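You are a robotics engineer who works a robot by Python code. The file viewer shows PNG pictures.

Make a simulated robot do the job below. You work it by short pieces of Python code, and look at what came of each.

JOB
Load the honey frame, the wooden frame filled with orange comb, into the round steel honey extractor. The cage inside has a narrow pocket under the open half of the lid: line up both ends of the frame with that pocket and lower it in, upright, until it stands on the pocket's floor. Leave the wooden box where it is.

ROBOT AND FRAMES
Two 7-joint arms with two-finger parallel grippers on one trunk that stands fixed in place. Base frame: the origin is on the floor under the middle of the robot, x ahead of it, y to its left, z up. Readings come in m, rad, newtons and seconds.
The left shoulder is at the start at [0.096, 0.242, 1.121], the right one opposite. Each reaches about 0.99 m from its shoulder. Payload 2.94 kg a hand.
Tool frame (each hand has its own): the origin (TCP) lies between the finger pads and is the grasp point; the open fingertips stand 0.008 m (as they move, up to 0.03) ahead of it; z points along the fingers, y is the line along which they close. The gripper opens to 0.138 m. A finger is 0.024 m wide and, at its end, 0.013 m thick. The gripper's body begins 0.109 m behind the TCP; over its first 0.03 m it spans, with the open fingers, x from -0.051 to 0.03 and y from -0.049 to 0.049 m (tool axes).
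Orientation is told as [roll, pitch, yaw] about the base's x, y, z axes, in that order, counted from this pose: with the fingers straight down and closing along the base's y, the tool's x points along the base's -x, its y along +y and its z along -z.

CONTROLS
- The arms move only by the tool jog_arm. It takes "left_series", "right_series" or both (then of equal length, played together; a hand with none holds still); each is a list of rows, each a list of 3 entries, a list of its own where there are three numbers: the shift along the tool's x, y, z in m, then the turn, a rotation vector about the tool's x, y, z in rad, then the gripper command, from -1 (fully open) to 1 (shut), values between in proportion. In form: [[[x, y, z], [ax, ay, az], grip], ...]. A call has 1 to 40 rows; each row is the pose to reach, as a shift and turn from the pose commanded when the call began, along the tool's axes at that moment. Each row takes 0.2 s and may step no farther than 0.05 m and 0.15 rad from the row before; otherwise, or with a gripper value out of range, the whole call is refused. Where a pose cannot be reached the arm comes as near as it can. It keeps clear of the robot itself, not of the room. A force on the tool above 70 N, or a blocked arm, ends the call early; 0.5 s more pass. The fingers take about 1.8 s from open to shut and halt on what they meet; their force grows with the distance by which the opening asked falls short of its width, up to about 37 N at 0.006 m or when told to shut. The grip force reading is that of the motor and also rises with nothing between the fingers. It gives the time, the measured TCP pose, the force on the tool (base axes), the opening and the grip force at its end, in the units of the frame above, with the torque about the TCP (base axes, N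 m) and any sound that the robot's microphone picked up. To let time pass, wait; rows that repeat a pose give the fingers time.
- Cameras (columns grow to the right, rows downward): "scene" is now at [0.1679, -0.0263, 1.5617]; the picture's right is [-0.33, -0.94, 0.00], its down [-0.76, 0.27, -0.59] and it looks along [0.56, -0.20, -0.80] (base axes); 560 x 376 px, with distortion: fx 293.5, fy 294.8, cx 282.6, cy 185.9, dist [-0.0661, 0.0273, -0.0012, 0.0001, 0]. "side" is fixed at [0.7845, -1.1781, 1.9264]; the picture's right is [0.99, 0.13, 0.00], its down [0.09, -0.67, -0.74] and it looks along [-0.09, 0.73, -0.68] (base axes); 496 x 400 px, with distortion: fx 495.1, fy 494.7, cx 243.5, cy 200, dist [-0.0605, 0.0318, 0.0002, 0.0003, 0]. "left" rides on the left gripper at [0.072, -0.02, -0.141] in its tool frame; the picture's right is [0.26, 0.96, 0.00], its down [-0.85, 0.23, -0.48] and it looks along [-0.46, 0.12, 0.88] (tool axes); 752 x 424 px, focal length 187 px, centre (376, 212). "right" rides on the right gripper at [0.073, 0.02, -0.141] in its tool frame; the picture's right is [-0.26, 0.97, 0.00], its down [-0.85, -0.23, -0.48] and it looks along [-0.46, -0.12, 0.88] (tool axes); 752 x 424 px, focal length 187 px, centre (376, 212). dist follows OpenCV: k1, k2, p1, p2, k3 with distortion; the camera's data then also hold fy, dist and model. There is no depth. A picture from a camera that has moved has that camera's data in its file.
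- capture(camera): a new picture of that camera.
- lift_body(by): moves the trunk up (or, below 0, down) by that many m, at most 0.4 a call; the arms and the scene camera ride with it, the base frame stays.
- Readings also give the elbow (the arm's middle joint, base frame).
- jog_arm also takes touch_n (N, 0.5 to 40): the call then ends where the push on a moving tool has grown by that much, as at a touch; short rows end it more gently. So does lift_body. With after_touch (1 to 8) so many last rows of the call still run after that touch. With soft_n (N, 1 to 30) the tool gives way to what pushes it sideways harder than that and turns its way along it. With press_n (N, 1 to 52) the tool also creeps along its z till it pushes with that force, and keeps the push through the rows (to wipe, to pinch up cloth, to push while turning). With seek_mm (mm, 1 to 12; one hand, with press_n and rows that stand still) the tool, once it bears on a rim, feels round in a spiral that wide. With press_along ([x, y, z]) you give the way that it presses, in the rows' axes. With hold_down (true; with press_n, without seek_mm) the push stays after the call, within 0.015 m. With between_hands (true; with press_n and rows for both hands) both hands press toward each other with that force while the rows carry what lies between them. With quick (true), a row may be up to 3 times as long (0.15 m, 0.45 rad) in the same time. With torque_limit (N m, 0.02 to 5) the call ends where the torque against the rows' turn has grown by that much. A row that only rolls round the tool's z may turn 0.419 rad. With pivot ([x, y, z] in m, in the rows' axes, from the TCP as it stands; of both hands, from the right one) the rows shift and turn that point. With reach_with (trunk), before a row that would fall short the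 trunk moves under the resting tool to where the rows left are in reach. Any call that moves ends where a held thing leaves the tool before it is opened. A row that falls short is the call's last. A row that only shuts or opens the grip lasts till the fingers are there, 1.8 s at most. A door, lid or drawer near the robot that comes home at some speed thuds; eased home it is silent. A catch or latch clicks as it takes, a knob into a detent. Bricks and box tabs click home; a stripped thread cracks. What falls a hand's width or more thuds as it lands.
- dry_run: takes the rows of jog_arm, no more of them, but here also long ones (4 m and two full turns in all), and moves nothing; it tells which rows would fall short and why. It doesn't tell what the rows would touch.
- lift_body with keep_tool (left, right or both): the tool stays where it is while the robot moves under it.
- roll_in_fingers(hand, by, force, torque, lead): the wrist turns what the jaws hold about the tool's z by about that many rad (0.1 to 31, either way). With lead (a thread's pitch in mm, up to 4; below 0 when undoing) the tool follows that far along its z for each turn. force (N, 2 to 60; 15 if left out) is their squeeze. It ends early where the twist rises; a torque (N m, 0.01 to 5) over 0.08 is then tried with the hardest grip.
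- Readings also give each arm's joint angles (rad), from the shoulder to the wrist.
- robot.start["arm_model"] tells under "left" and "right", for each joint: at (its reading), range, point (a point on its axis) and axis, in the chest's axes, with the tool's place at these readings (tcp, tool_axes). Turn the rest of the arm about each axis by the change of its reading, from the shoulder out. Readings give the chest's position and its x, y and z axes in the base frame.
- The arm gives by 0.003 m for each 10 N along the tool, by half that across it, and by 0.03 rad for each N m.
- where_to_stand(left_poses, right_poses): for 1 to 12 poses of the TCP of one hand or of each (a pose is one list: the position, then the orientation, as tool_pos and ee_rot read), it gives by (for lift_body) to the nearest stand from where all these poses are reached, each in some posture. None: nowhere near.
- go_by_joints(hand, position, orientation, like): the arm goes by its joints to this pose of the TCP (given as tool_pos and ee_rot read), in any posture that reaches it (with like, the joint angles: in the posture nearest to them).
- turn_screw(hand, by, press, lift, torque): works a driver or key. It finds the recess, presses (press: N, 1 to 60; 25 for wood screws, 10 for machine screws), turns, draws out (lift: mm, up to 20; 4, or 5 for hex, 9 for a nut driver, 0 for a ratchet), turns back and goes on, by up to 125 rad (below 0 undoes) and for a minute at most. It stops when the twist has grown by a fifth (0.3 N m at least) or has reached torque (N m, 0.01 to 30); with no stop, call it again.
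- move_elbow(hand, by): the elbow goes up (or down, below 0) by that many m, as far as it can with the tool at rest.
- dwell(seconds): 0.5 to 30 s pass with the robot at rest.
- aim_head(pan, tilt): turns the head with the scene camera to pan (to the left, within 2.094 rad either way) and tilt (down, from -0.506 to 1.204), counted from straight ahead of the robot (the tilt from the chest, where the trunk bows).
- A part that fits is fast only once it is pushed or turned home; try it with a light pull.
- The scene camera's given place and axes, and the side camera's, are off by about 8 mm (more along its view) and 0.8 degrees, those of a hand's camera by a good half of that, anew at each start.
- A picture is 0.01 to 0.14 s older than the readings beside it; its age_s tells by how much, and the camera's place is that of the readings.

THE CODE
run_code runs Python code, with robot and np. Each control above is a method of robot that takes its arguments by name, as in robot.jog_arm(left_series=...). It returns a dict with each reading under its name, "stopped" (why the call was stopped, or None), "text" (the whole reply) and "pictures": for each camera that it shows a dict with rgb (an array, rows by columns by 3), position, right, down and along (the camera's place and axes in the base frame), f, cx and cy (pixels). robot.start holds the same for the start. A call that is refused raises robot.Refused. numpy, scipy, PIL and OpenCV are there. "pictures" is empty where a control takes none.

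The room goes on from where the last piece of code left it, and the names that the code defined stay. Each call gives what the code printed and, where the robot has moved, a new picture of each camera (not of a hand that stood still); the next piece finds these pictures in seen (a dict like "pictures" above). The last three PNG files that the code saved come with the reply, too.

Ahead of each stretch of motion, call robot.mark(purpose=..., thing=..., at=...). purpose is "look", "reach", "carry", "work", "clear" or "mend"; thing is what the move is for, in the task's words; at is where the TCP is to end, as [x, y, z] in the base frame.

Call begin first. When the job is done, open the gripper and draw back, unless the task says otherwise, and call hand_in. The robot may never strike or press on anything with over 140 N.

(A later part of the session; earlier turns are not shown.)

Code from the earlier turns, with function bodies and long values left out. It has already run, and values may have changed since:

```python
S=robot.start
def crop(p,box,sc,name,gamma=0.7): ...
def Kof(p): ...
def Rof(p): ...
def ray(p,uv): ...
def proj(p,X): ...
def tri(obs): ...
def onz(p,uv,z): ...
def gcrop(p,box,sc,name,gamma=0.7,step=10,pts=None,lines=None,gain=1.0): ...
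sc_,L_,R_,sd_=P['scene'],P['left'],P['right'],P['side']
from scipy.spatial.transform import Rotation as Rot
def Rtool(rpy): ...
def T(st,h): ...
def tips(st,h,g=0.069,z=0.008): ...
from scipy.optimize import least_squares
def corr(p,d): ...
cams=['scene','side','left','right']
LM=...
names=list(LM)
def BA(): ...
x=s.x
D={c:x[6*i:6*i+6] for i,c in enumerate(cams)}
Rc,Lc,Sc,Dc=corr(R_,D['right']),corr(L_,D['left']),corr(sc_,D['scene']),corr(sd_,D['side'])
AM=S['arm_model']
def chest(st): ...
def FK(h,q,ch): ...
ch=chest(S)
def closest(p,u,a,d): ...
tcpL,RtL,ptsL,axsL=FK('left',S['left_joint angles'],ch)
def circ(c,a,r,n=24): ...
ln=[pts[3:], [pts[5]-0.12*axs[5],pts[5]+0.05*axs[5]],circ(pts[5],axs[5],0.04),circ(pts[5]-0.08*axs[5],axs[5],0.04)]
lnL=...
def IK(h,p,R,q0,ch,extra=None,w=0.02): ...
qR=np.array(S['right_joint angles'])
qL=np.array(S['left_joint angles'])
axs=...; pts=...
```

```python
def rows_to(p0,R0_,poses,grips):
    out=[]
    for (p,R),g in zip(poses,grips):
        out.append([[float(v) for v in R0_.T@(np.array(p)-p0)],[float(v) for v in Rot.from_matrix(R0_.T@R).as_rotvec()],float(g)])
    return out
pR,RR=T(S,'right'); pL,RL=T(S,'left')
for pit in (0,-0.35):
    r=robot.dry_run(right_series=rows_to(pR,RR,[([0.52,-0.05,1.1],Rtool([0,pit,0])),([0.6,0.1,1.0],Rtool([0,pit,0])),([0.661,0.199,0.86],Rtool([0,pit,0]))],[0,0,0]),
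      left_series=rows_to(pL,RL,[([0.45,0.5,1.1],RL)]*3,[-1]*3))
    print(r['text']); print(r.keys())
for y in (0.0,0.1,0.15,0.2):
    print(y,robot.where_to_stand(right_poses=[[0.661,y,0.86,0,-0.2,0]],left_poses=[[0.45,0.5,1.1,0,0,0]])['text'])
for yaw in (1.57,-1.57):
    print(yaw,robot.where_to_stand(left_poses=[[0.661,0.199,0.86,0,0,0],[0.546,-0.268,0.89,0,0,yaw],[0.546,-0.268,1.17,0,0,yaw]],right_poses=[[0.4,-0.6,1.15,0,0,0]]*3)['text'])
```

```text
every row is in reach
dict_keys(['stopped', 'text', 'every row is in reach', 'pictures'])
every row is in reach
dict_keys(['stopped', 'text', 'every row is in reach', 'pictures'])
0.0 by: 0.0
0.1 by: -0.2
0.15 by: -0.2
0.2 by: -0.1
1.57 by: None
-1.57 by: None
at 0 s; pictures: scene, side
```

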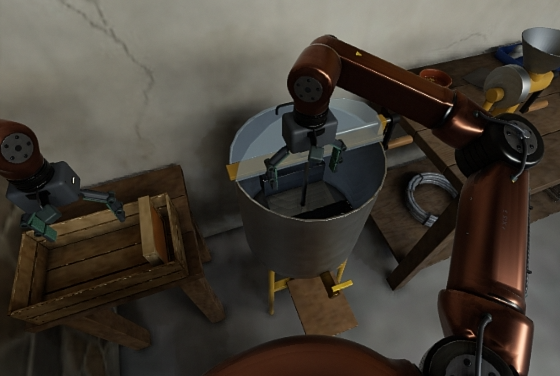

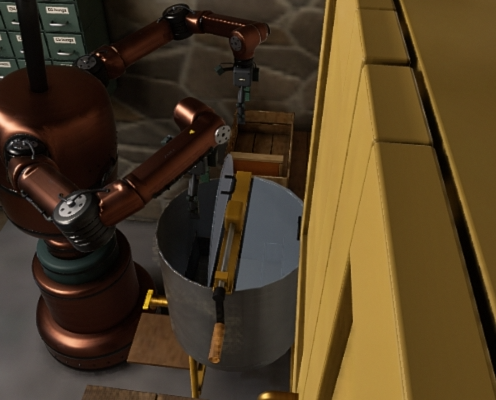

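```python
def lid_dist(X):
    X=np.atleast_2d(X); dy=X[:,1]+0.269; dz=X[:,2]-0.98
    r=np.hypot(dy,np.maximum(dz,0)); out=np.hypot(np.maximum(r-0.21,0),np.minimum(dz,0))
    return np.hypot(out,np.maximum(np.abs(X[:,0]-0.62)-0.004,0))
def rim_dist(X):
    X=np.atleast_2d(X); r=np.hypot(X[:,0]-0.649,X[:,1]+0.269)
    return np.hypot(r-0.207,np.maximum(X[:,2]-0.98,0))
def arm_spheres(h,q,ch):
    t,Rt,pts,axs=FK(h,q,ch); o=-axs[5] if h=='right' else axs[5]
    sp=[(pts[5]+o*s,r) for s,r in[(0,.047),(.03,.043),(.06,.04),(.08,.036)]]
    sp+=[(pts[4]+(pts[5]+o*.075-pts[4])*s,.05-.012*s) for s in np.linspace(0,1,6)]
    sp+=[(pts[3],.075),((pts[3]+pts[4])/2,.06),((pts[3]+pts[2])/2,.06)]
    sp+=[(pts[5]+Rt[:,2]*s,.04) for s in(.04,.08)]
    return np.array([a for a,b in sp]),np.array([b for a,b in sp])
def clear(h,q,ch):
    X,r=arm_spheres(h,q,ch); return (lid_dist(X)-r).min(),(rim_dist(X)-r).min()
def chest_guess(dz):
    if dz==0: return ch
    return np.array([0,0,1.1034+dz]),np.eye(3)
for dz in (0,0.2,0.3,0.4):
  c=chest_guess(dz)
  for pit in (0,-0.2,-0.35):
    R=Rtool([0,pit,-np.pi/2]); q=qR.copy(); q[6]=-0.8; out=[]
    for de in np.arange(0.05,-0.4,-0.05):
        q,e=IK('right',np.array([0.546,-0.268,0.89]),R,q,c,lambda q,p,a:[(p[3][2]-p[1][2]-de)*10])
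        t,Rt,pts,axs=FK('right',q,c); out.append('%.2f/%.2f:%d'%(pts[3][1],pts[3][2],clear('right',q,c)[0]*1000))
    print(dz,pit,' '.join(out),q.round(2))
```

```text
0 0 -0.54/1.17:-22 -0.54/1.11:-23 -0.53/1.06:-22 -0.51/1.01:-20 -0.51/1.01:-20 -0.51/1.01:-20 -0.51/1.01:-19 -0.51/1.00:-19 -0.51/1.00:-19 [ 0.97  1.   -0.42  1.77 -1.82  2.01 -0.82]
0 -0.2 -0.51/1.17:-28 -0.51/1.11:-28 -0.50/1.06:-26 -0.50/1.06:-25 -0.50/1.06:-25 -0.50/1.06:-25 -0.50/1.05:-25 -0.50/1.05:-25 -0.50/1.05:-24 [ 1.16  1.04 -0.7   1.78 -1.83  2.01 -0.72]
0 -0.35 -0.48/1.17:-31 -0.49/1.11:-30 -0.48/1.09:-29 -0.48/1.09:-29 -0.49/1.09:-29 -0.49/1.09:-29 -0.49/1.09:-29 -0.49/1.09:-29 -0.49/1.09:-28 [ 1.32  1.05 -0.93  1.77 -1.83  2.01 -0.65]
0.2 0 -0.45/1.37:-11 -0.48/1.32:-15 -0.50/1.27:-15 -0.50/1.21:-14 -0.49/1.16:-10 -0.47/1.11:-4 -0.43/1.06:6 -0.39/1.03:16 -0.39/1.02:17 [ 0.51  0.43 -0.06  1.55 -2.65  2.01 -1.36]
0.2 -0.2 -0.41/1.38:-24 -0.45/1.32:-25 -0.47/1.27:-24 -0.47/1.21:-21 -0.47/1.16:-16 -0.44/1.11:-8 -0.41/1.06:3 -0.40/1.06:4 -0.40/1.05:5 [ 0.59  0.53 -0.3   1.55 -2.64  2.01 -1.2 ]
0.2 -0.35 -0.37/1.38:-29 -0.42/1.32:-30 -0.44/1.27:-28 -0.45/1.21:-24 -0.44/1.16:-19 -0.43/1.11:-10 -0.41/1.09:-5 -0.41/1.08:-4 -0.41/1.08:-4 [ 0.69  0.59 -0.52  1.52 -2.6   2.01 -1.06]
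0.3 0 -0.37/1.45:6 -0.40/1.42:-4 -0.45/1.37:-12 -0.47/1.31:-12 -0.48/1.26:-9 -0.46/1.21:-4 -0.44/1.16:4 -0.38/1.11:19 -0.34/1.09:23 [ 0.41  0.28  0.04  1.42 -2.86  1.83 -1.52]
0.3 -0.2 -0.32/1.44:-16 -0.36/1.42:-21 -0.41/1.37:-24 -0.44/1.31:-22 -0.45/1.26:-18 -0.44/1.21:-11 -0.41/1.16:-1 -0.36/1.11:14 -0.36/1.11:14 [ 0.47  0.38 -0.22  1.41 -2.86  1.84 -1.33]
0.3 -0.35 -0.29/1.44:-25 -0.31/1.42:-27 -0.38/1.37:-30 -0.41/1.32:-27 -0.42/1.26:-23 -0.42/1.21:-15 -0.40/1.16:-4 -0.37/1.13:4 -0.37/1.13:4 [ 0.55  0.43 -0.41  1.38 -2.86  1.86 -1.19]
0.4 0 -0.35/1.45:16 -0.35/1.45:16 -0.35/1.45:15 -0.40/1.42:-1 -0.43/1.36:-5 -0.44/1.31:-1 -0.42/1.26:5 -0.37/1.21:19 -0.33/1.18:23 [ 0.4   0.27 -0.02  1.16 -2.86  1.55 -1.54]
0.4 -0.2 -0.31/1.45:-11 -0.31/1.45:-11 -0.31/1.45:-11 -0.35/1.42:-19 -0.40/1.36:-18 -0.41/1.31:-13 -0.40/1.26:-3 -0.35/1.21:11 -0.35/1.20:13 [ 0.47  0.35 -0.31  1.15 -2.86  1.56 -1.31]
0.4 -0.35 -0.27/1.44:-21 -0.27/1.44:-21 -0.27/1.44:-22 -0.31/1.42:-25 -0.36/1.36:-24 -0.38/1.31:-18 -0.37/1.26:-9 -0.35/1.22:1 -0.35/1.22:2 [ 0.55  0.38 -0.52  1.1  -2.86  1.59 -1.16]
at 0 s; pictures: none, as the robot has not moved
```

```python
gcrop(Dc,(0,0,260,260),4,'a.png',0.55,step=20)
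gcrop(Rc,(440,0,752,260),4,'b.png',0.55,step=20)
gcrop(Lc,(400,0,752,424),2.5,'c.png',0.55,step=20)
def ony(p,u,y):
    o,v=ray(p,u); return (o+v*(y-o[1])/v[1]).round(3)
print(onz(Rc,(541,5),0),onz(Rc,(536,85),0),onz(Dc,(150,222),0))
for y in(0.4,0.5,0.65): print(ony(Dc,(78,5),y),ony(Dc,(85,55),y),ony(Dc,(105,5),y),ony(Dc,(112,95),y))
for j4 in (0.04,0.1,0.2,0.3,0.5,0.7):
    q=qR.copy();q[3]=j4; t,Rt,pts,axs=FK('right',q,ch); print(j4,np.linalg.norm(pts[5]-pts[1]))
```

```text
[0.2535 0.618  0.    ] [0.5643 0.6371 0.    ] [ 0.0468  0.648  -0.    ]
[0.03  0.4   1.286] [0.015 0.4   1.103] [0.126 0.4   1.29 ] [0.087 0.4   0.942]
[-0.017  0.5    1.246] [-0.034  0.5    1.051] [0.084 0.5   1.25 ] [0.043 0.5   0.88 ]
[-0.089  0.65   1.186] [-0.107  0.65   0.973] [0.021 0.65  1.189] [-0.023  0.65   0.786]
0.04 0.7227809407438501
0.1 0.721927091571477
0.2 0.7190636820492387
0.3 0.714406475150555
0.5 0.6997619135028449
0.7 0.6781405237107142
at 0 s; pictures: a.png, b.png, c.png
```

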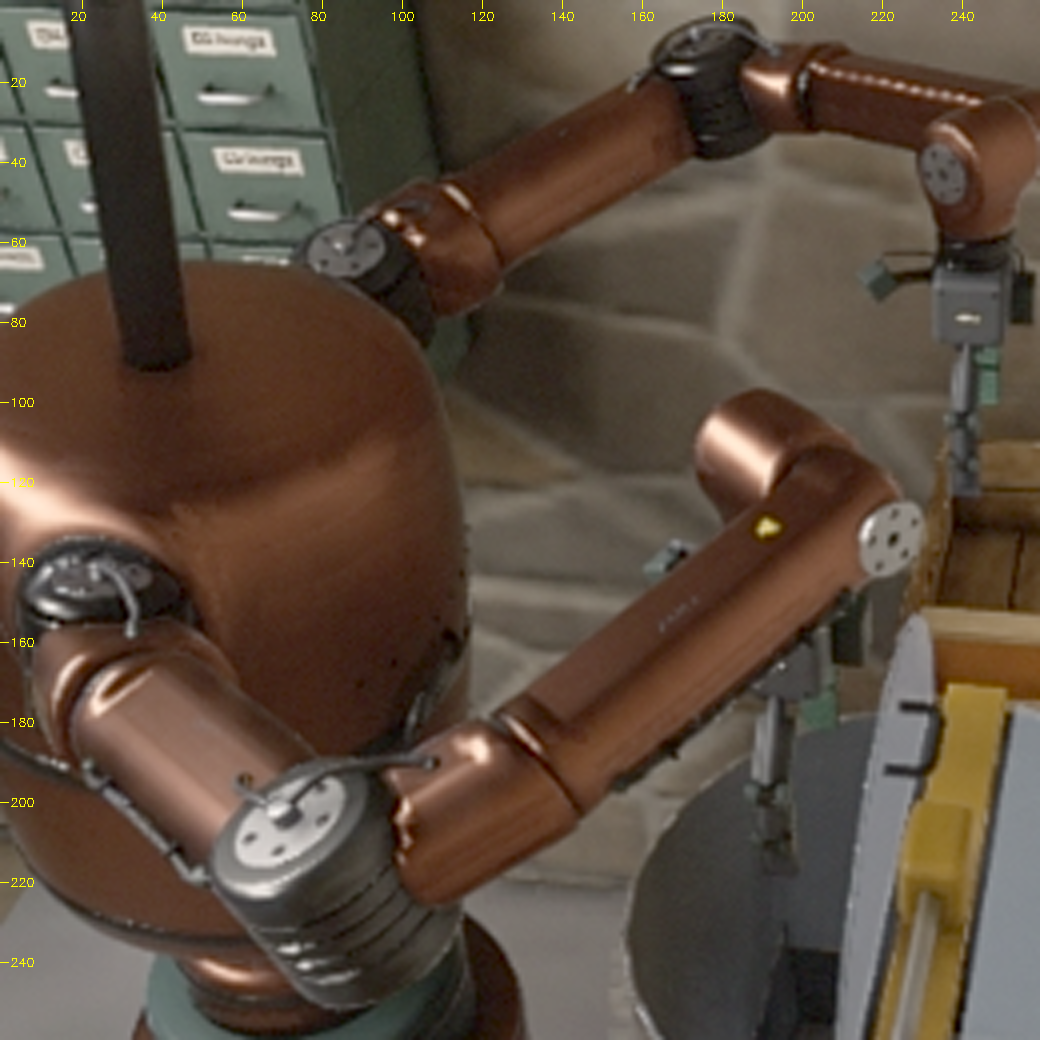

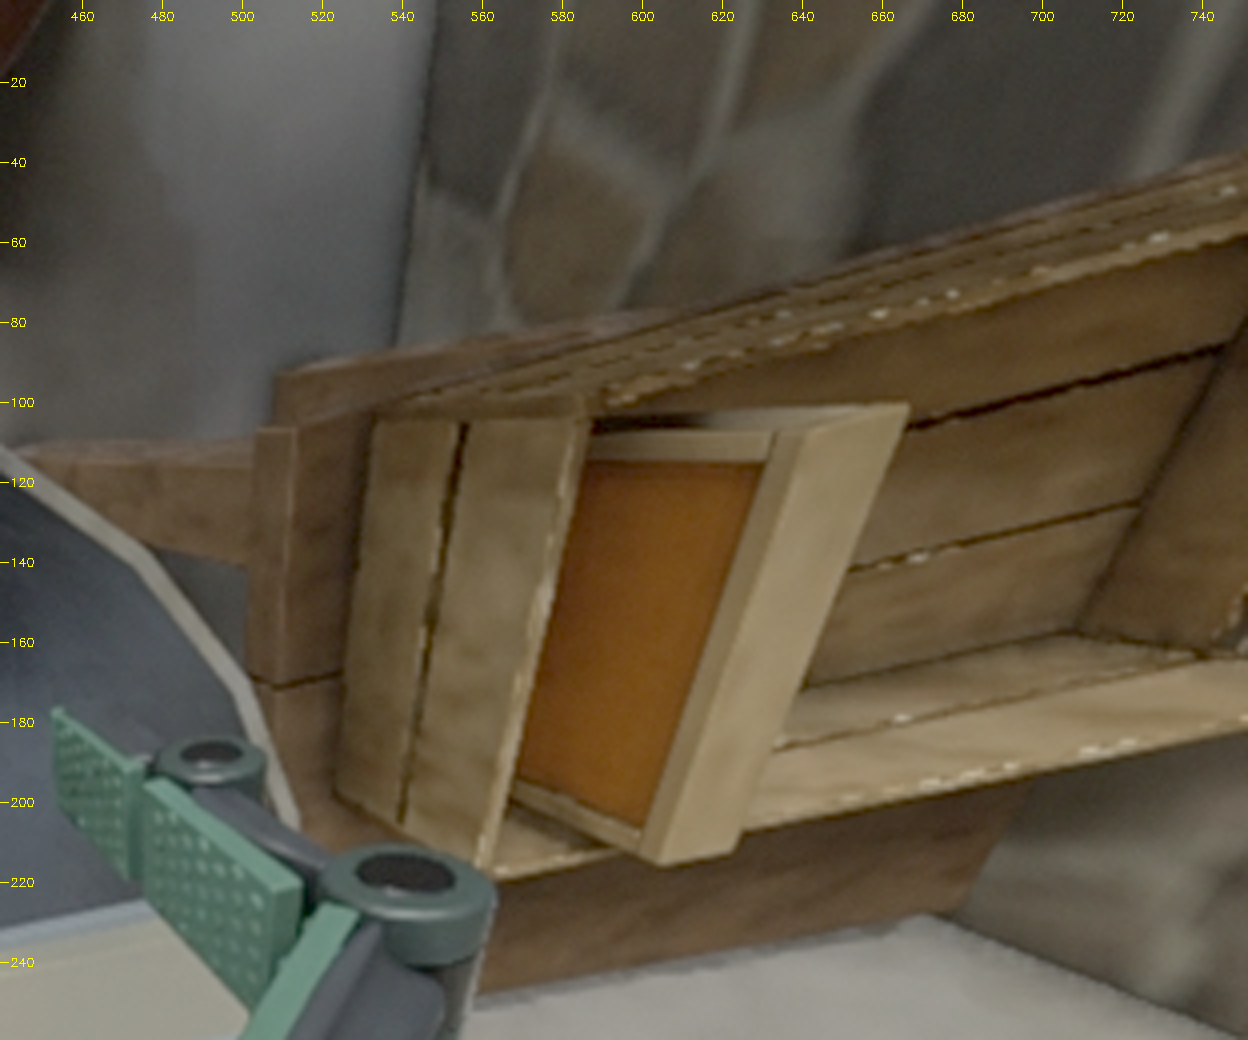

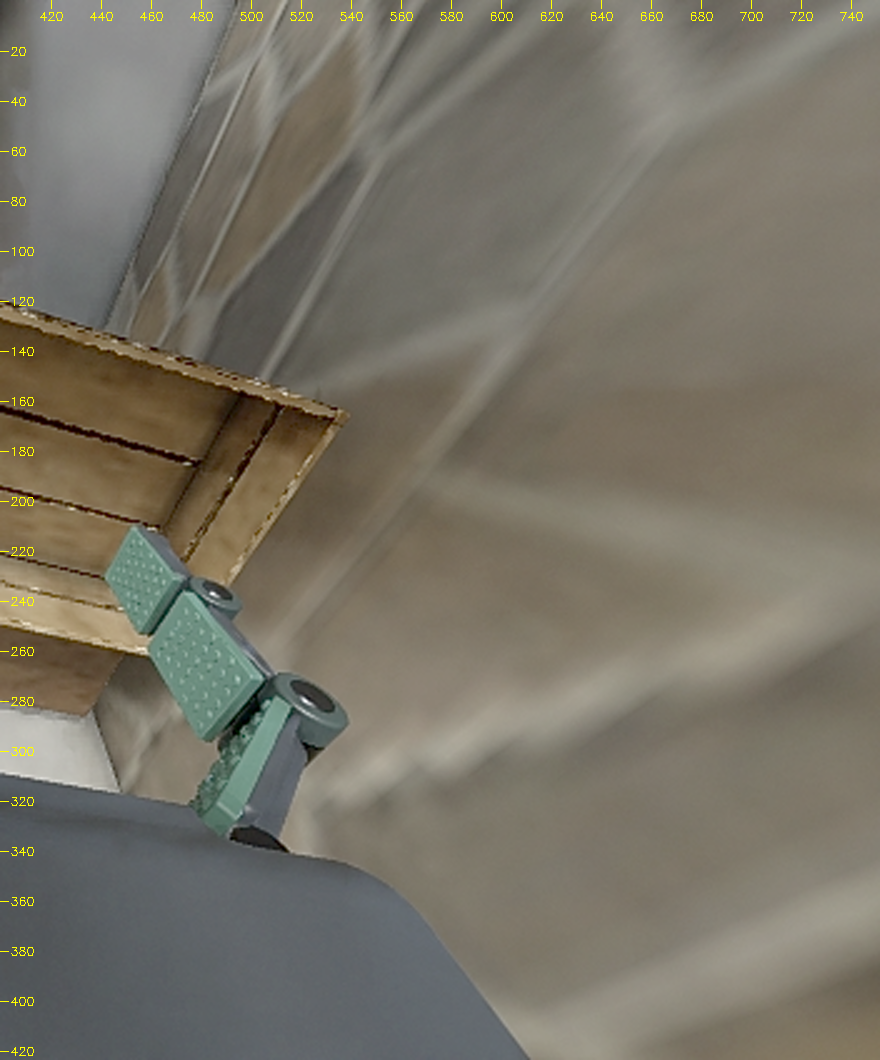

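```python
from scipy.interpolate import PchipInterpolator
def path(way,n):
    # way: rows of x,y,z,r,p,yaw,grip ; smooth, eased
    W=np.array(way,float); d=np.linalg.norm(np.diff(W[:,:3],axis=0),axis=1)+0.15*np.linalg.norm(np.diff(W[:,3:6],axis=0),axis=1)+1e-6
    s=np.r_[0,np.cumsum(d)]/d.sum(); f=PchipInterpolator(s,W)
    v=np.minimum(1,np.minimum(np.arange(1,n+1),np.arange(n,0,-1))/3.0); u=np.cumsum(v)/v.sum()
    return f(np.clip(u,0,1))
def mkrows(cmd,Wp):
    return rows_to(cmd[0],cmd[1],[(w[:3],Rtool(w[3:6])) for w in Wp],np.clip(Wp[:,6],-1,1))
def steps(Wp,w0):
    A=np.vstack([w0,Wp]); return np.linalg.norm(np.diff(A[:,:3],axis=0),axis=1).max(),np.linalg.norm(np.diff(A[:,3:6],axis=0),axis=1).max()
def sim(h,Wp,q,c,show=True):
    for w in Wp:
        q,e=IK(h,w[:3],Rtool(w[3:6]),q,c); t,Rt,pts,axs=FK(h,q,c)
        if show: print(w[:3].round(3),q.round(2),round(e,2),'elbow',pts[3].round(2),np.round(clear(h,q,c),3))
    return q
def w_of(st,h,g): return np.r_[st[h+'_tool_pos'],st[h+'_ee_rot'],g]
PIT=-0.1
w0R=w_of(S,'right',-1); w0L=w_of(S,'left',-1)
WR=path([w0R,[0.545,-0.11,1.045,0,-0.02,0,-0.8],[0.56,0.02,1.04,0,-0.06,0,-0.5],[0.62,0.15,0.995,0,PIT,0,-0.2],[0.6535,0.199,0.93,0,PIT,0,-0.16]],16)
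WL=path([w0L,[0.70,0.425,1.05,0,0,0,-1]],9); WL=np.vstack([WL]+[WL[-1]]*7)
print(steps(WR,w0R),steps(WL,w0L))
q=sim('right',WR,qR,ch); sim('left',WL[:9:2],qL,ch)
q=sim('right',np.array([[0.661,0.199,0.858,0,PIT,0,0],[0.661,0.199,1.0,0,PIT,0,0]]),q,ch)
ext=np.array([[0.661,0.199,0.858,0,PIT,0,0],[0.661,0.199,1.0,0,PIT,0,0],[0.58,0.12,1.03,0,PIT,0,0]])
print(robot.dry_run(right_series=mkrows((pR,RR),np.vstack([WR,ext])),left_series=mkrows((pL,RL),np.vstack([WL,WL[-3:]])))['text'])
```

```text
(np.float64(0.035329847603536225), np.float64(0.011821660986811935)) (np.float64(0.025499411757921107), np.float64(0.00014285714285714292))
[ 0.548 -0.201  1.029] [ 1.65  1.16 -1.05  1.67 -1.36  1.82 -2.22] 0.0 elbow [ 0.37 -0.49  1.19] [0.033 0.185]
[ 0.546 -0.179  1.035] [ 1.68  1.12 -1.05  1.67 -1.36  1.82 -2.18] 0.0 elbow [ 0.38 -0.47  1.2 ] [0.041 0.178]
[ 0.545 -0.146  1.042] [ 1.72  1.04 -1.06  1.65 -1.36  1.83 -2.12] 0.0 elbow [ 0.4  -0.45  1.2 ] [0.054 0.169]
[ 0.545 -0.113  1.045] [ 1.75  0.97 -1.07  1.62 -1.36  1.82 -2.06] 0.0 elbow [ 0.41 -0.42  1.21] [0.065 0.163]
[ 0.546 -0.079  1.045] [ 1.78  0.89 -1.09  1.59 -1.37  1.81 -2.02] 0.0 elbow [ 0.43 -0.4   1.21] [0.063 0.159]
[ 0.549 -0.045  1.044] [ 1.81  0.81 -1.1   1.54 -1.39  1.8  -1.99] 0.0 elbow [ 0.44 -0.37  1.21] [0.063 0.158]
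[ 0.554 -0.012  1.042] [ 1.84  0.73 -1.12  1.48 -1.41  1.79 -1.96] 0.0 elbow [ 0.45 -0.34  1.21] [0.062 0.159]
[0.56 0.02 1.04] [ 1.86  0.65 -1.13  1.41 -1.43  1.78 -1.96] 0.0 elbow [ 0.45 -0.31  1.22] [0.062 0.161]
[0.569 0.051 1.036] [ 1.88  0.58 -1.15  1.33 -1.45  1.76 -1.96] 0.0 elbow [ 0.46 -0.27  1.22] [0.062 0.161]
[0.582 0.082 1.027] [ 1.9   0.49 -1.17  1.23 -1.48  1.74 -1.98] 0.0 elbow [ 0.46 -0.24  1.21] [0.063 0.159]
[0.598 0.112 1.016] [ 1.92  0.41 -1.19  1.11 -1.5   1.71 -2.02] 0.0 elbow [ 0.46 -0.21  1.21] [0.065 0.155]
[0.613 0.139 1.002] [ 1.93  0.32 -1.21  0.98 -1.52  1.69 -2.07] 0.0 elbow [ 0.46 -0.18  1.2 ] [0.07  0.148]
[0.627 0.162 0.986] [ 1.93  0.24 -1.23  0.85 -1.54  1.66 -2.12] 0.0 elbow [ 0.45 -0.15  1.19] [0.074 0.14 ]
[0.64  0.182 0.96 ] [ 1.92  0.15 -1.24  0.71 -1.56  1.62 -2.18] 0.0 elbow [ 0.45 -0.12  1.18] [0.078 0.13 ]
[0.649 0.194 0.94 ] [ 1.91  0.09 -1.26  0.62 -1.57  1.6  -2.23] 0.0 elbow [ 0.44 -0.1   1.17] [0.08  0.123]
[0.654 0.199 0.93 ] [ 1.91  0.06 -1.26  0.56 -1.57  1.58 -2.25] 0.0 elbow [ 0.44 -0.09  1.16] [0.082 0.121]
[0.61  0.292 0.994] [ 1.65  1.27 -1.23  1.47 -1.37  1.7  -2.55] 0.0 elbow [0.35 0.51 1.2 ] [0.343 0.363]
[0.633 0.325 1.008] [ 1.67  1.27 -1.24  1.35 -1.39  1.73 -2.67] 0.0 elbow [0.34 0.51 1.2 ] [0.379 0.398]
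[0.66  0.365 1.025] [ 1.69  1.25 -1.25  1.18 -1.41  1.77 -2.82] 0.0 elbow [0.35 0.5  1.21] [0.423 0.441]
[0.687 0.405 1.042] [ 1.73  1.21 -1.27  0.97 -1.44  1.81 -2.99] 0.0 elbow [0.36 0.49 1.21] [0.469 0.485]
[0.7   0.425 1.05 ] [ 1.67  1.19 -1.1   0.92 -1.57  1.86 -3.  ] 0.77 elbow [0.37 0.49 1.2 ] [0.483 0.5  ]
[0.661 0.199 0.858] [ 1.81  0.02 -1.3   0.53 -1.61  1.49 -2.27] 0.0 elbow [ 0.44 -0.09  1.12] [0.061 0.086]
[0.661 0.199 1.   ] [ 2.02  0.03 -1.23  0.39 -1.54  1.67 -2.36] 0.0 elbow [ 0.42 -0.07  1.2 ] [0.122 0.165]
left hand would fall short: row 8, 9, 10, 11, 12, 13, 14, 15, 16, 17, 18, 19 (row 8: joint 7 at its end (1 is at the shoulder); short by 0.009 m and 0.0 rad; another posture of the arm reaches the last pose; with reach_with the robot looks for a place from which the rows are in reach)
at 0 s; pictures: scene, side
```

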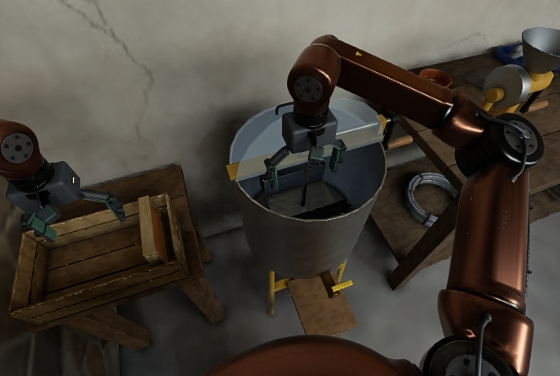

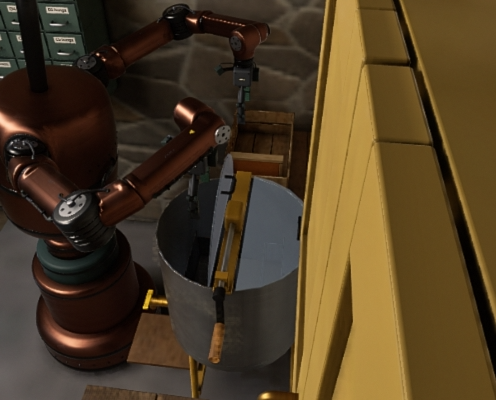

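```python
WL=path([w0L,[0.70,0.425,1.05,0,0,0.5,-1]],9); WL=np.vstack([WL]+[WL[-1]]*7)
d=robot.dry_run(right_series=mkrows((pR,RR),np.vstack([WR,ext])),left_series=mkrows((pL,RL),np.vstack([WL,WL[-3:]])))['text']; print(d)
if d.startswith('every'):
    robot.mark(purpose='reach',thing='honey frame',at=[0.6535,0.199,0.93])
    r1=robot.jog_arm(right_series=mkrows((pR,RR),WR),left_series=mkrows((pL,RL),WL))
    print(r1['text'])
```

```text
every row is in reach
t: 4.5
left_tool_pos: [0.7016, 0.4261, 1.0492]
left_ee_rot: [-0.001, 0.002, 0.497]
left_wrist_force: [0.1, -0.2, -0.3]
left_wrist_torque: [0.01, 0.0, 0.0]
left_finger_gap: 0.1378
left_finger_force: 0.1
left_joint angles: [1.745, 1.173, -1.276, 0.841, -1.464, 1.819, -2.578]
left_elbow: [0.3694, 0.4815, 1.2196]
right_tool_pos: [0.6523, 0.1994, 0.9286]
right_ee_rot: [-0.006, -0.1, 0.0]
right_wrist_force: [-0.3, -0.4, 0.7]
right_wrist_torque: [0.0, -0.01, 0.0]
right_finger_gap: 0.0805
right_finger_force: 0.1
right_joint angles: [1.911, 0.066, -1.295, 0.578, -1.545, 1.571, -2.241]
right_elbow: [0.4389, -0.0936, 1.1654]
left joints allow a turn about the tool's z of: [0.349, -5.585]
right joints allow a turn about the tool's z of: [5.236, -0.698]
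trunk travel left (down, up): [-0.275, 0.459]
chest position: [0.0519, 0.0014, 1.1054]
chest axes: [[0.9899, -0.0001, -0.1416], [0.0, 1.0, -0.0008], [0.1416, 0.0008, 0.9899]]
head pan, tilt: [-0.335, 0.935]
at 4 s; pictures: scene, right, left, side
```

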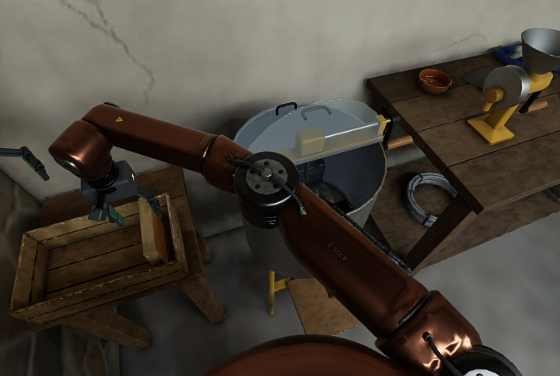

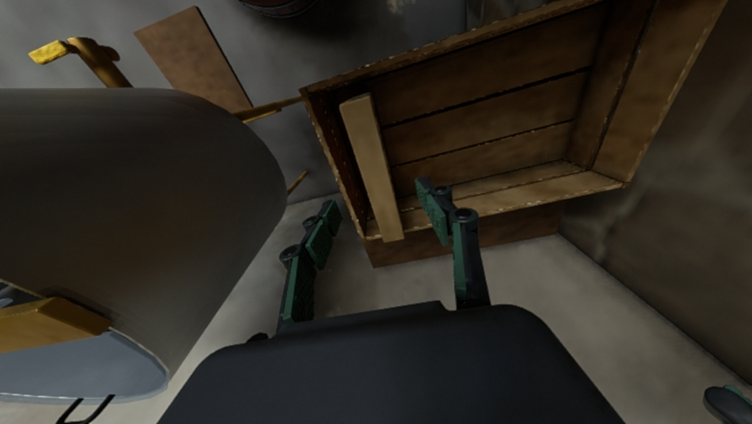

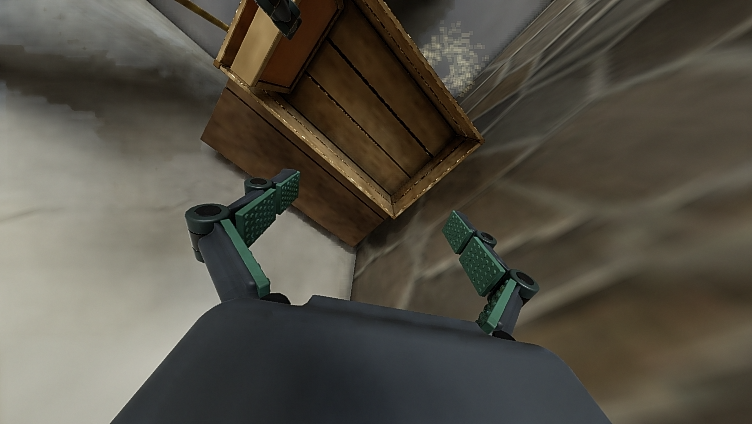

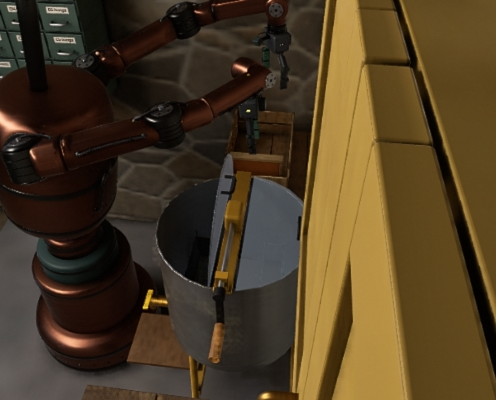

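```python
P1=dict(seen)
Rc1,Lc1,Sc1,Dc1=[corr(P1[c],D[c]) for c in('right','left','scene','side')]
Xs=dict(zip(names,x[28:].reshape(-1,3)))
top=[Xs[k] for k in('NR','NL','FL','FR')]
gcrop(Rc1,(290,70,450,260),6,'a.png',0.55,pts=top)
gcrop(Lc1,(190,0,370,120),7,'b.png',0.55,pts=top)
gcrop(Dc1,(165,130,300,300),6,'c.png',0.55,pts=top,gain=1.3)
p,R=T(r1,'right'); print(R.T@(P1['right']['position']-p),Rof(P1['right'])@R, P1['scene']['position'],P1['scene']['along'])
```

```text
[ 0.0725  0.0208 -0.1415] [[-0.2619  0.9651 -0.    ]
 [-0.8485 -0.2303 -0.4766]
 [-0.4599 -0.1248  0.8791]] [ 0.1672 -0.0251  1.5634] [ 0.5602 -0.1964 -0.8048]
at 4 s; pictures: a.png, b.png, c.png
```

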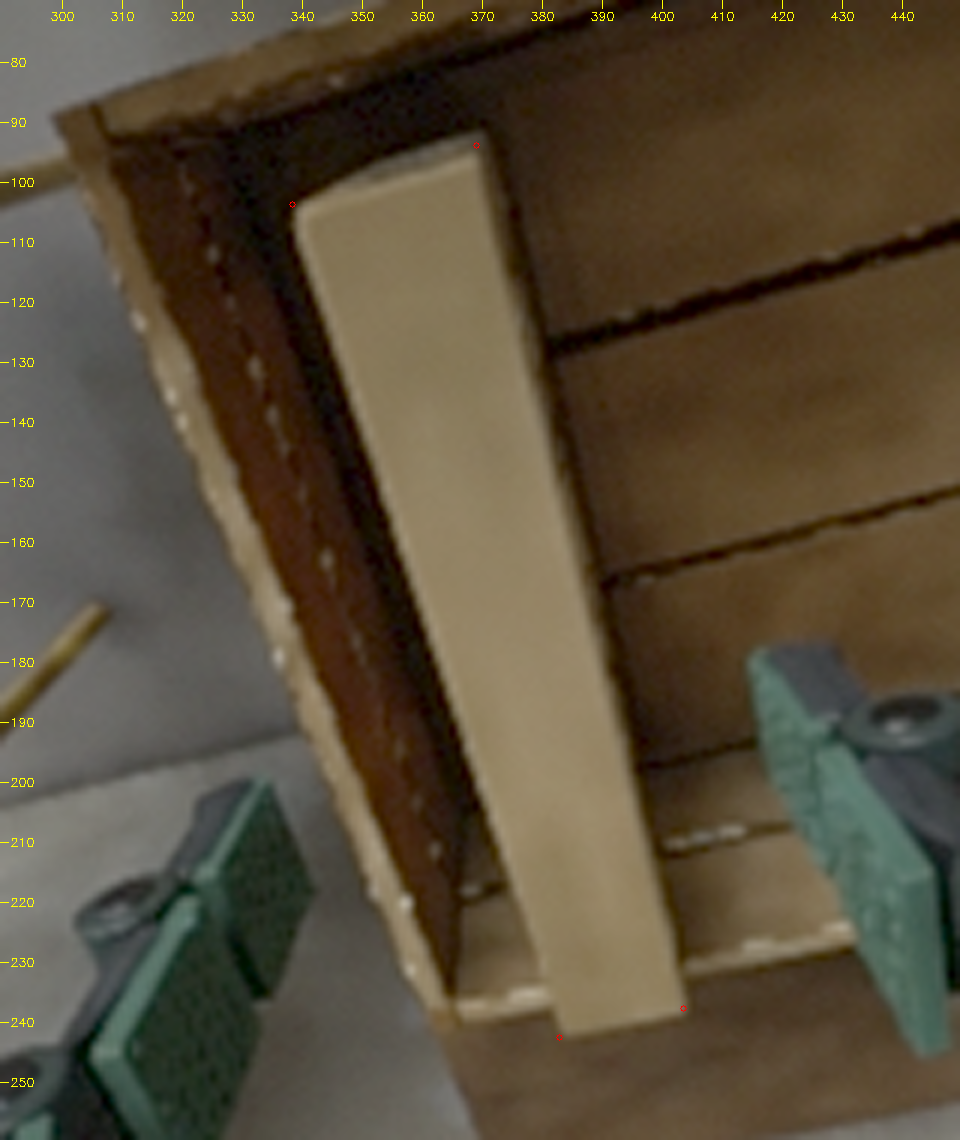

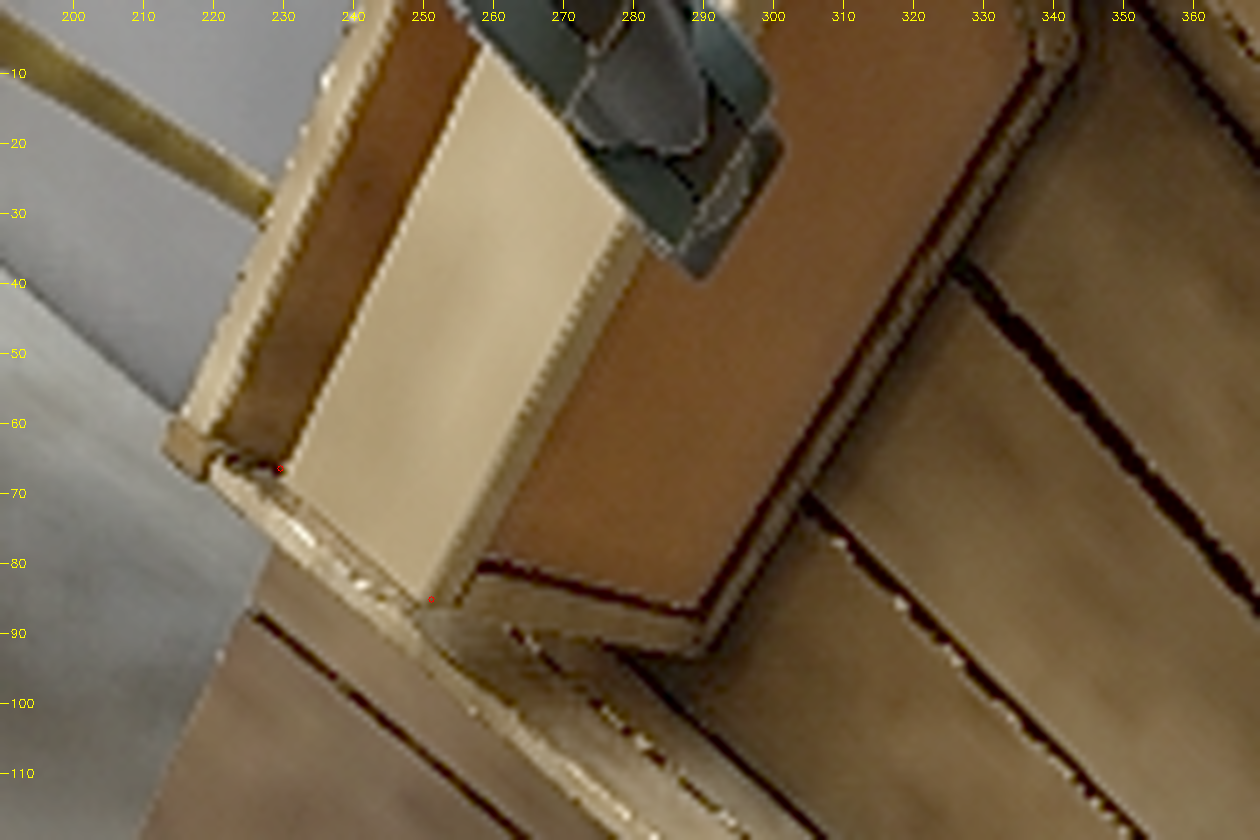

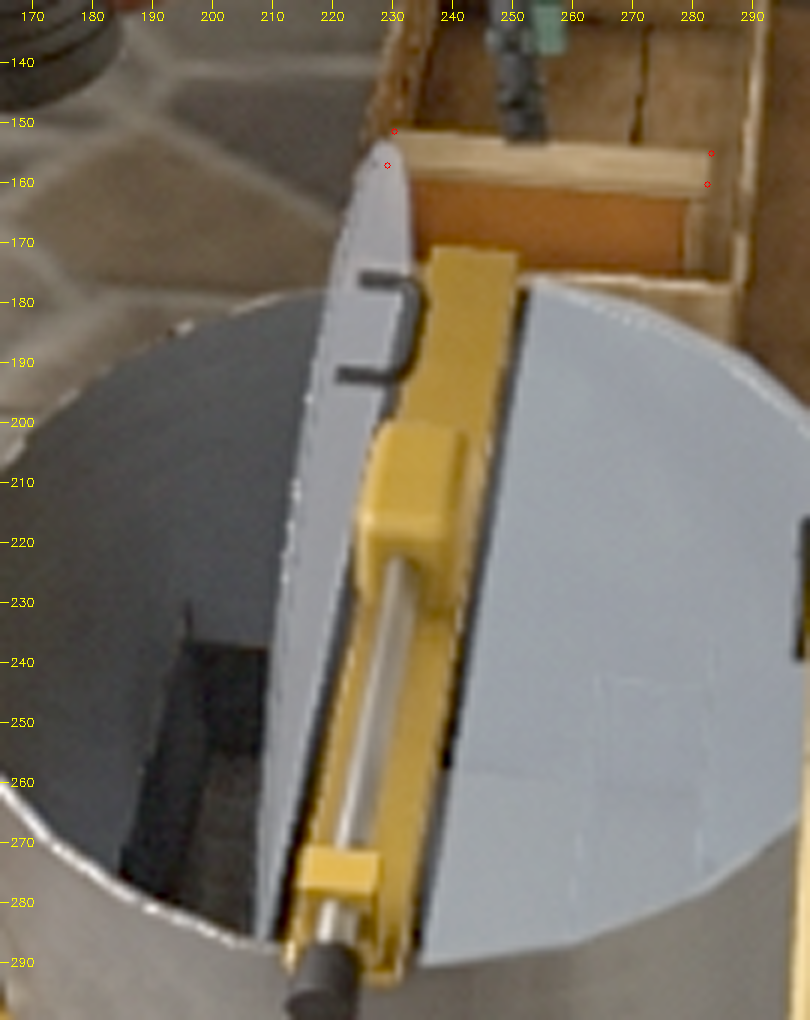

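```python
R1,L1=P1['right'],P1['left']
LM['NR'].append(('right',R1,(338.7,104.5))); LM['NL'].append(('right',R1,(369.3,95.3)))
LM['FR'].append(('right',R1,(383.3,242.5))); LM['FL'].append(('right',R1,(403.8,238.5)))
LM['FR'].append(('left',L1,(229.7,67.3))); LM['FL'].append(('left',L1,(250.5,86.5)))
LM['boxFR']+= [('right',R1,(361.5,242)),('left',L1,(212.5,64))]
LM['FLb']=[('left',L_,(334,198)),('left',L1,(291,93))]
LM['NLb']=[('left',L_,(347.5,119.5)),('left',L1,(344,7))]
LM['boxNR']=[('right',R1,(298,89)),('left',L_,(290,88))]
names=list(LM); s=BA(); x=s.x
D={c:x[6*i:6*i+6] for i,c in enumerate(cams)}; Xs=dict(zip(names,x[28:].reshape(-1,3)))
print(D); print('rim',x[24:28])
for k in names: print(k,Xs[k])
print(np.abs(s.fun).max())
Rc,Lc,Sc,Dc=corr(R_,D['right']),corr(L_,D['left']),corr(sc_,D['scene']),corr(sd_,D['side'])
for z in (0.805,0.812,0.82):
    print(z,'far top',onz(Rc,(330,247),z),onz(Rc,(418.5,228),z),'near inner top',onz(Rc,(303,190),z),onz(Rc,(405,163.5),z),'side',onz(Dc,(196.5,236.5),z))
```

```text
{'scene': array([-0.0036,  0.0026,  0.0018,  0.003 , -0.0079, -0.0063]), 'side': array([-0.0003,  0.0004,  0.0044,  0.0066, -0.005 , -0.0069]), 'left': array([-0.0012,  0.0011, -0.0002,  0.0049,  0.0002, -0.0022]), 'right': array([-0.0017, -0.0015, -0.0037, -0.0027,  0.0016,  0.0109])}
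rim [ 0.6505 -0.2696  0.9764  0.2075]
NR [0.5681 0.1837 0.8529]
NL [0.5681 0.2149 0.8544]
FR [0.7552 0.1839 0.8561]
FL [0.7562 0.2154 0.8546]
boxFR [0.7812 0.1397 0.8159]
boxFL [0.7819 0.562  0.8135]
boxNL [0.5426 0.5652 0.8053]
valve- [ 0.3742 -0.3289  0.6457]
valve+ [ 0.3748 -0.2616  0.6491]
barF [ 0.6712 -0.0517  0.9907]
barN [ 0.6241 -0.0511  0.988 ]
shaftbot [ 0.6469 -0.2682  0.7252]
far_top_+y [ 0.7243 -0.1603  0.8118]
far_bot_-y [ 0.7402 -0.3893  0.6958]
far_bot_+y [ 0.719  -0.1595  0.73  ]
legfoot [ 0.5135 -0.0916 -0.007 ]
crankend [ 0.649  -0.6251  0.9156]
FLb [0.7552 0.2131 0.6978]
NLb [0.5682 0.2135 0.7019]
boxNR [0.5417 0.1305 0.7889]
2.269056277359437
0.805 far top [ 0.729  -0.3789  0.805 ] [ 0.7286 -0.1597  0.805 ] near inner top [ 0.5743 -0.3784  0.805 ] [ 0.574  -0.1625  0.805 ] side [ 0.5146 -0.1598  0.805 ]
0.812 far top [ 0.7242 -0.3753  0.812 ] [ 0.7237 -0.1604  0.812 ] near inner top [ 0.5724 -0.3748  0.812 ] [ 0.5721 -0.1631  0.812 ] side [ 0.5163 -0.1662  0.812 ]
0.82 far top [ 0.7186 -0.3712  0.82  ] [ 0.7181 -0.1611  0.82  ] near inner top [ 0.5702 -0.3707  0.82  ] [ 0.57   -0.1638  0.82  ] side [ 0.5182 -0.1735  0.82  ]
at 4 s; pictures: none, as the robot has not moved
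```

```python
def pose(w): return np.array(w[:3],float),Rtool(w[3:6])
cur=WR[-1].copy(); cur[:3]+=np.array([-0.0006,0.0,-0.0007]); cur[3]=-0.003
G=np.array([0.661,0.1995,0.857,0,PIT,0,0.1])
W=path([cur,G],6); W=np.vstack([W,np.r_[G[:6],1],np.r_[G[:6],1]])
robot.mark(purpose='reach',thing='honey frame',at=[0.661,0.1995,0.857])
r2=robot.jog_arm(right_series=mkrows(pose(cur),W)); cur=W[-1].copy()
print(r2['text'])
```

```text
t: 7.4
left_tool_pos: [0.7019, 0.4248, 1.0495]
left_ee_rot: [-0.001, 0.0, 0.497]
left_wrist_force: [0.4, -0.3, 0.5]
left_mean force: [0.36, 0.15, -0.46]
left_wrist_torque: [0.0, -0.01, 0.01]
left_finger_gap: 0.1378
left_finger_force: 0.1
left_joint angles: [1.745, 1.175, -1.276, 0.845, -1.464, 1.819, -2.578]
left_elbow: [0.369, 0.4791, 1.2185]
right_tool_pos: [0.661, 0.1989, 0.8568]
right_ee_rot: [0.0, -0.098, 0.001]
right_wrist_force: [-0.6, -0.2, -0.3]
right_mean force: [-1.04, 0.37, -0.32]
right_wrist_torque: [0.03, -0.03, 0.01]
right_finger_gap: 0.0311
right_finger_force: 36.6
right_joint angles: [1.817, 0.021, -1.335, 0.531, -1.576, 1.477, -2.269]
right_elbow: [0.4384, -0.0857, 1.1271]
right joints allow a turn about the tool's z of: [5.236, -0.698]
trunk travel left (down, up): [-0.275, 0.459]
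chest position: [0.0519, 0.0014, 1.1054]
chest axes: [[0.9899, -0.0001, -0.1415], [0.0, 1.0, -0.0009], [0.1415, 0.0008, 0.9899]]
head pan, tilt: [-0.335, 0.935]
at 7 s; pictures: scene, right, side
```

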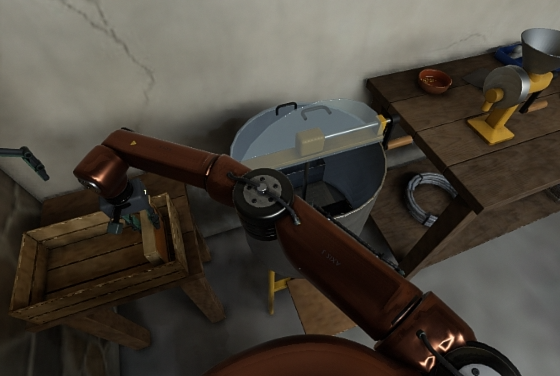

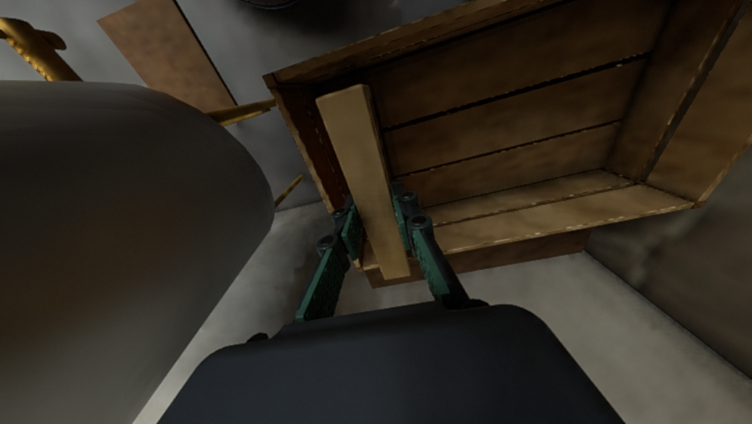

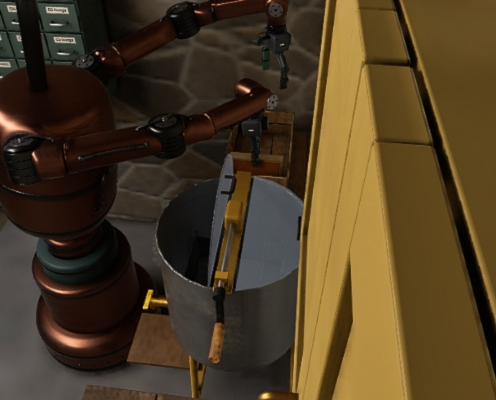

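```python
P2=dict(seen); ch2=chest(r2); q2=np.array(r2['right_joint angles'])
WU=path([cur,[0.661,0.1995,0.93,0,PIT,0,1],[0.66,0.198,0.995,0,PIT,0,1],[0.60,0.15,1.025,0,PIT,-0.25,1]],12)
print(steps(WU,cur)); q=sim('right',WU,q2,ch2)
for dz in (0.3,0.35,0.4):
    qq=q.copy()
    for f in np.linspace(0.2,1,5):
        c=(np.array([0.0519*(1-f),0,1.1054+dz*f]),Rot.from_euler('y',0.142*(1-f)).as_matrix())
        w=WU[-1].copy(); w[2]+=dz*f; qq=sim('right',[w],qq,c,False)
    WC=path([w,[0.54,-0.05,w[2]-0.07,0,PIT,-1.3,1],[0.545,-0.268,1.18,0,PIT,-np.pi/2,1]],18)
    qq=sim('right',WC,qq,c,False); print(dz,qq.round(2),FK('right',qq,c)[2][3])
    e0=FK('right',qq,c)[2][3][2]
    for de in (0,-0.05,-0.1,-0.15,-0.2,-0.25):
        q3,e=IK('right',WC[-1][:3],Rtool(WC[-1][3:6]),qq,c,lambda q,p,a:[(p[3][2]-e0-de)*10])
        el=FK('right',q3,c)[2][3]
        WD=path([WC[-1],[0.545,-0.268,0.884,0,PIT,-np.pi/2,1]],8)
        q4=sim('right',WD,q3,c,False); print('  ',de,q3.round(2),el.round(2),'->',q4.round(2),FK('right',q4,c)[2][3].round(2),np.round(clear('right',q4,c),3))
gcrop(corr(P2['right'],D['right']),(280,60,470,300),4.5,'a.png',0.55,pts=[Xs[k] for k in('NR','NL','FL','FR','NLb','FLb')])
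```

```text
(np.float64(0.029950563279288557), np.float64(0.0722049693129049))
[0.661 0.2   0.866] [ 1.83  0.03 -1.33  0.54 -1.57  1.49 -2.26] 0.0 elbow [ 0.44 -0.09  1.13] [0.064 0.092]
[0.661 0.2   0.883] [ 1.85  0.04 -1.32  0.54 -1.56  1.51 -2.27] 0.0 elbow [ 0.44 -0.09  1.14] [0.068 0.101]
[0.661 0.2   0.909] [ 1.88  0.04 -1.31  0.53 -1.55  1.54 -2.27] 0.0 elbow [ 0.44 -0.09  1.15] [0.077 0.114]
[0.661 0.199 0.935] [ 1.92  0.05 -1.29  0.51 -1.54  1.57 -2.29] 0.0 elbow [ 0.44 -0.08  1.17] [0.088 0.128]
[0.661 0.199 0.965] [ 1.96  0.05 -1.28  0.48 -1.52  1.61 -2.31] 0.0 elbow [ 0.43 -0.08  1.18] [0.101 0.145]
[0.66  0.198 0.99 ] [ 2.    0.05 -1.27  0.45 -1.51  1.64 -2.33] 0.0 elbow [ 0.43 -0.08  1.2 ] [0.114 0.159]
[0.658 0.196 1.002] [ 2.02  0.06 -1.26  0.46 -1.5   1.66 -2.32] 0.0 elbow [ 0.43 -0.08  1.2 ] [0.118 0.165]
[0.65  0.19  1.011] [ 2.02  0.11 -1.26  0.54 -1.5   1.68 -2.24] 0.0 elbow [ 0.43 -0.09  1.21] [0.115 0.166]
[0.637 0.179 1.019] [ 2.01  0.17 -1.25  0.67 -1.49  1.69 -2.12] 0.0 elbow [ 0.44 -0.11  1.22] [0.107 0.167]
[0.62  0.166 1.023] [ 2.    0.23 -1.24  0.81 -1.49  1.7  -1.97] 0.0 elbow [ 0.45 -0.14  1.22] [0.1   0.168]
[0.607 0.155 1.025] [ 1.99  0.28 -1.24  0.91 -1.48  1.71 -1.86] 0.0 elbow [ 0.45 -0.15  1.22] [0.095 0.169]
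[0.6   0.15  1.025] [ 1.98  0.3  -1.24  0.96 -1.48  1.71 -1.81] 0.0 elbow [ 0.45 -0.16  1.22] [0.093 0.169]
0.3 [ 1.43  1.14 -1.36  1.59 -1.51  1.54 -0.83] [ 0.3131 -0.4986  1.4697]
   0 [ 1.43  1.14 -1.36  1.59 -1.51  1.54 -0.83] [ 0.31 -0.5   1.47] -> [ 1.07  0.85 -1.51  1.29 -1.77  1.13 -0.85] [ 0.33 -0.46  1.32] [-0.017  0.089]
   -0.05 [ 1.25  1.09 -1.07  1.58 -1.65  1.7  -0.83] [ 0.31 -0.5   1.42] -> [ 0.92  0.83 -1.24  1.29 -1.94  1.27 -0.9 ] [ 0.31 -0.46  1.28] [-0.015  0.089]
   -0.1 [ 1.09  1.   -0.81  1.58 -1.79  1.86 -0.86] [ 0.32 -0.5   1.37] -> [ 0.79  0.78 -0.99  1.3  -2.09  1.4  -0.96] [ 0.29 -0.46  1.24] [-0.011  0.089]
   -0.15 [ 0.98  0.9  -0.58  1.59 -1.95  2.01 -0.9 ] [ 0.32 -0.48  1.32] -> [ 0.68  0.71 -0.77  1.32 -2.25  1.51 -1.03] [ 0.27 -0.45  1.2 ] [-0.006  0.089]
   -0.2 [ 0.98  0.9  -0.58  1.59 -1.95  2.01 -0.9 ] [ 0.32 -0.48  1.32] -> [ 0.67  0.71 -0.77  1.32 -2.25  1.51 -1.03] [ 0.27 -0.45  1.2 ] [-0.006  0.089]
   -0.25 [ 0.97  0.9  -0.58  1.59 -1.95  2.01 -0.91] [ 0.32 -0.48  1.32] -> [ 0.67  0.71 -0.76  1.32 -2.25  1.52 -1.03] [ 0.27 -0.45  1.2 ] [-0.006  0.089]
0.35 [ 1.37  1.11 -1.39  1.58 -1.56  1.46 -0.82] [ 0.3173 -0.4971  1.4977]
   0 [ 1.37  1.11 -1.39  1.58 -1.56  1.46 -0.82] [ 0.32 -0.5   1.5 ] -> [ 1.02  0.78 -1.52  1.16 -1.79  1.06 -0.89] [ 0.33 -0.44  1.33] [-0.015  0.089]
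   -0.05 [ 1.19  1.06 -1.11  1.58 -1.7   1.62 -0.83] [ 0.31 -0.5   1.45] -> [ 0.88  0.76 -1.26  1.17 -1.96  1.19 -0.94] [ 0.31 -0.44  1.3 ] [-0.012  0.089]
   -0.1 [ 1.03  0.99 -0.85  1.58 -1.84  1.78 -0.86] [ 0.31 -0.5   1.4 ] -> [ 0.76  0.72 -1.01  1.19 -2.13  1.31 -1.  ] [ 0.29 -0.44  1.26] [-0.008  0.089]
   -0.15 [ 0.9   0.88 -0.6   1.59 -2.01  1.94 -0.92] [ 0.31 -0.48  1.35] -> [ 0.65  0.65 -0.78  1.2  -2.3   1.42 -1.07] [ 0.27 -0.43  1.23] [-0.003  0.089]
   -0.2 [ 0.86  0.82 -0.5   1.59 -2.09  2.01 -0.96] [ 0.31 -0.47  1.33] -> [ 0.6   0.62 -0.68  1.21 -2.37  1.47 -1.12] [ 0.26 -0.42  1.22] [-0.     0.089]
   -0.25 [ 0.85  0.82 -0.5   1.59 -2.09  2.01 -0.96] [ 0.3  -0.47  1.32] -> [ 0.6   0.61 -0.67  1.21 -2.38  1.47 -1.12] [ 0.26 -0.42  1.22] [-0.     0.089]
0.4 [ 1.31  1.07 -1.43  1.56 -1.61  1.39 -0.81] [ 0.3219 -0.4933  1.5243]
   0 [ 1.31  1.07 -1.43  1.56 -1.61  1.39 -0.81] [ 0.32 -0.49  1.52] -> [ 0.96  0.69 -1.53  1.01 -1.79  0.99 -0.96] [ 0.33 -0.42  1.35] [-0.011  0.089]
   -0.05 [ 1.13  1.03 -1.14  1.56 -1.75  1.55 -0.83] [ 0.31 -0.5   1.47] -> [ 0.84  0.68 -1.27  1.02 -1.98  1.11 -1.  ] [ 0.31 -0.42  1.32] [-0.008  0.089]
   -0.1 [ 0.97  0.96 -0.87  1.56 -1.9   1.71 -0.87] [ 0.31 -0.49  1.42] -> [ 0.73  0.64 -1.02  1.04 -2.16  1.22 -1.05] [ 0.29 -0.42  1.29] [-0.004  0.089]
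   -0.15 [ 0.84  0.85 -0.63  1.57 -2.06  1.86 -0.94] [ 0.3  -0.48  1.37] -> [ 0.63  0.58 -0.79  1.06 -2.34  1.32 -1.13] [ 0.27 -0.41  1.26] [0.001 0.089]
   -0.2 [ 0.74  0.73 -0.41  1.58 -2.25  2.01 -1.03] [ 0.29 -0.45  1.33] -> [ 0.54  0.51 -0.57  1.08 -2.51  1.41 -1.22] [ 0.25 -0.39  1.24] [0.007 0.089]
   -0.25 [ 0.74  0.72 -0.41  1.59 -2.25  2.01 -1.04] [ 0.29 -0.45  1.33] -> [ 0.54  0.5  -0.56  1.08 -2.51  1.41 -1.22] [ 0.25 -0.39  1.24] [0.007 0.089]
at 7 s; pictures: a.png
```

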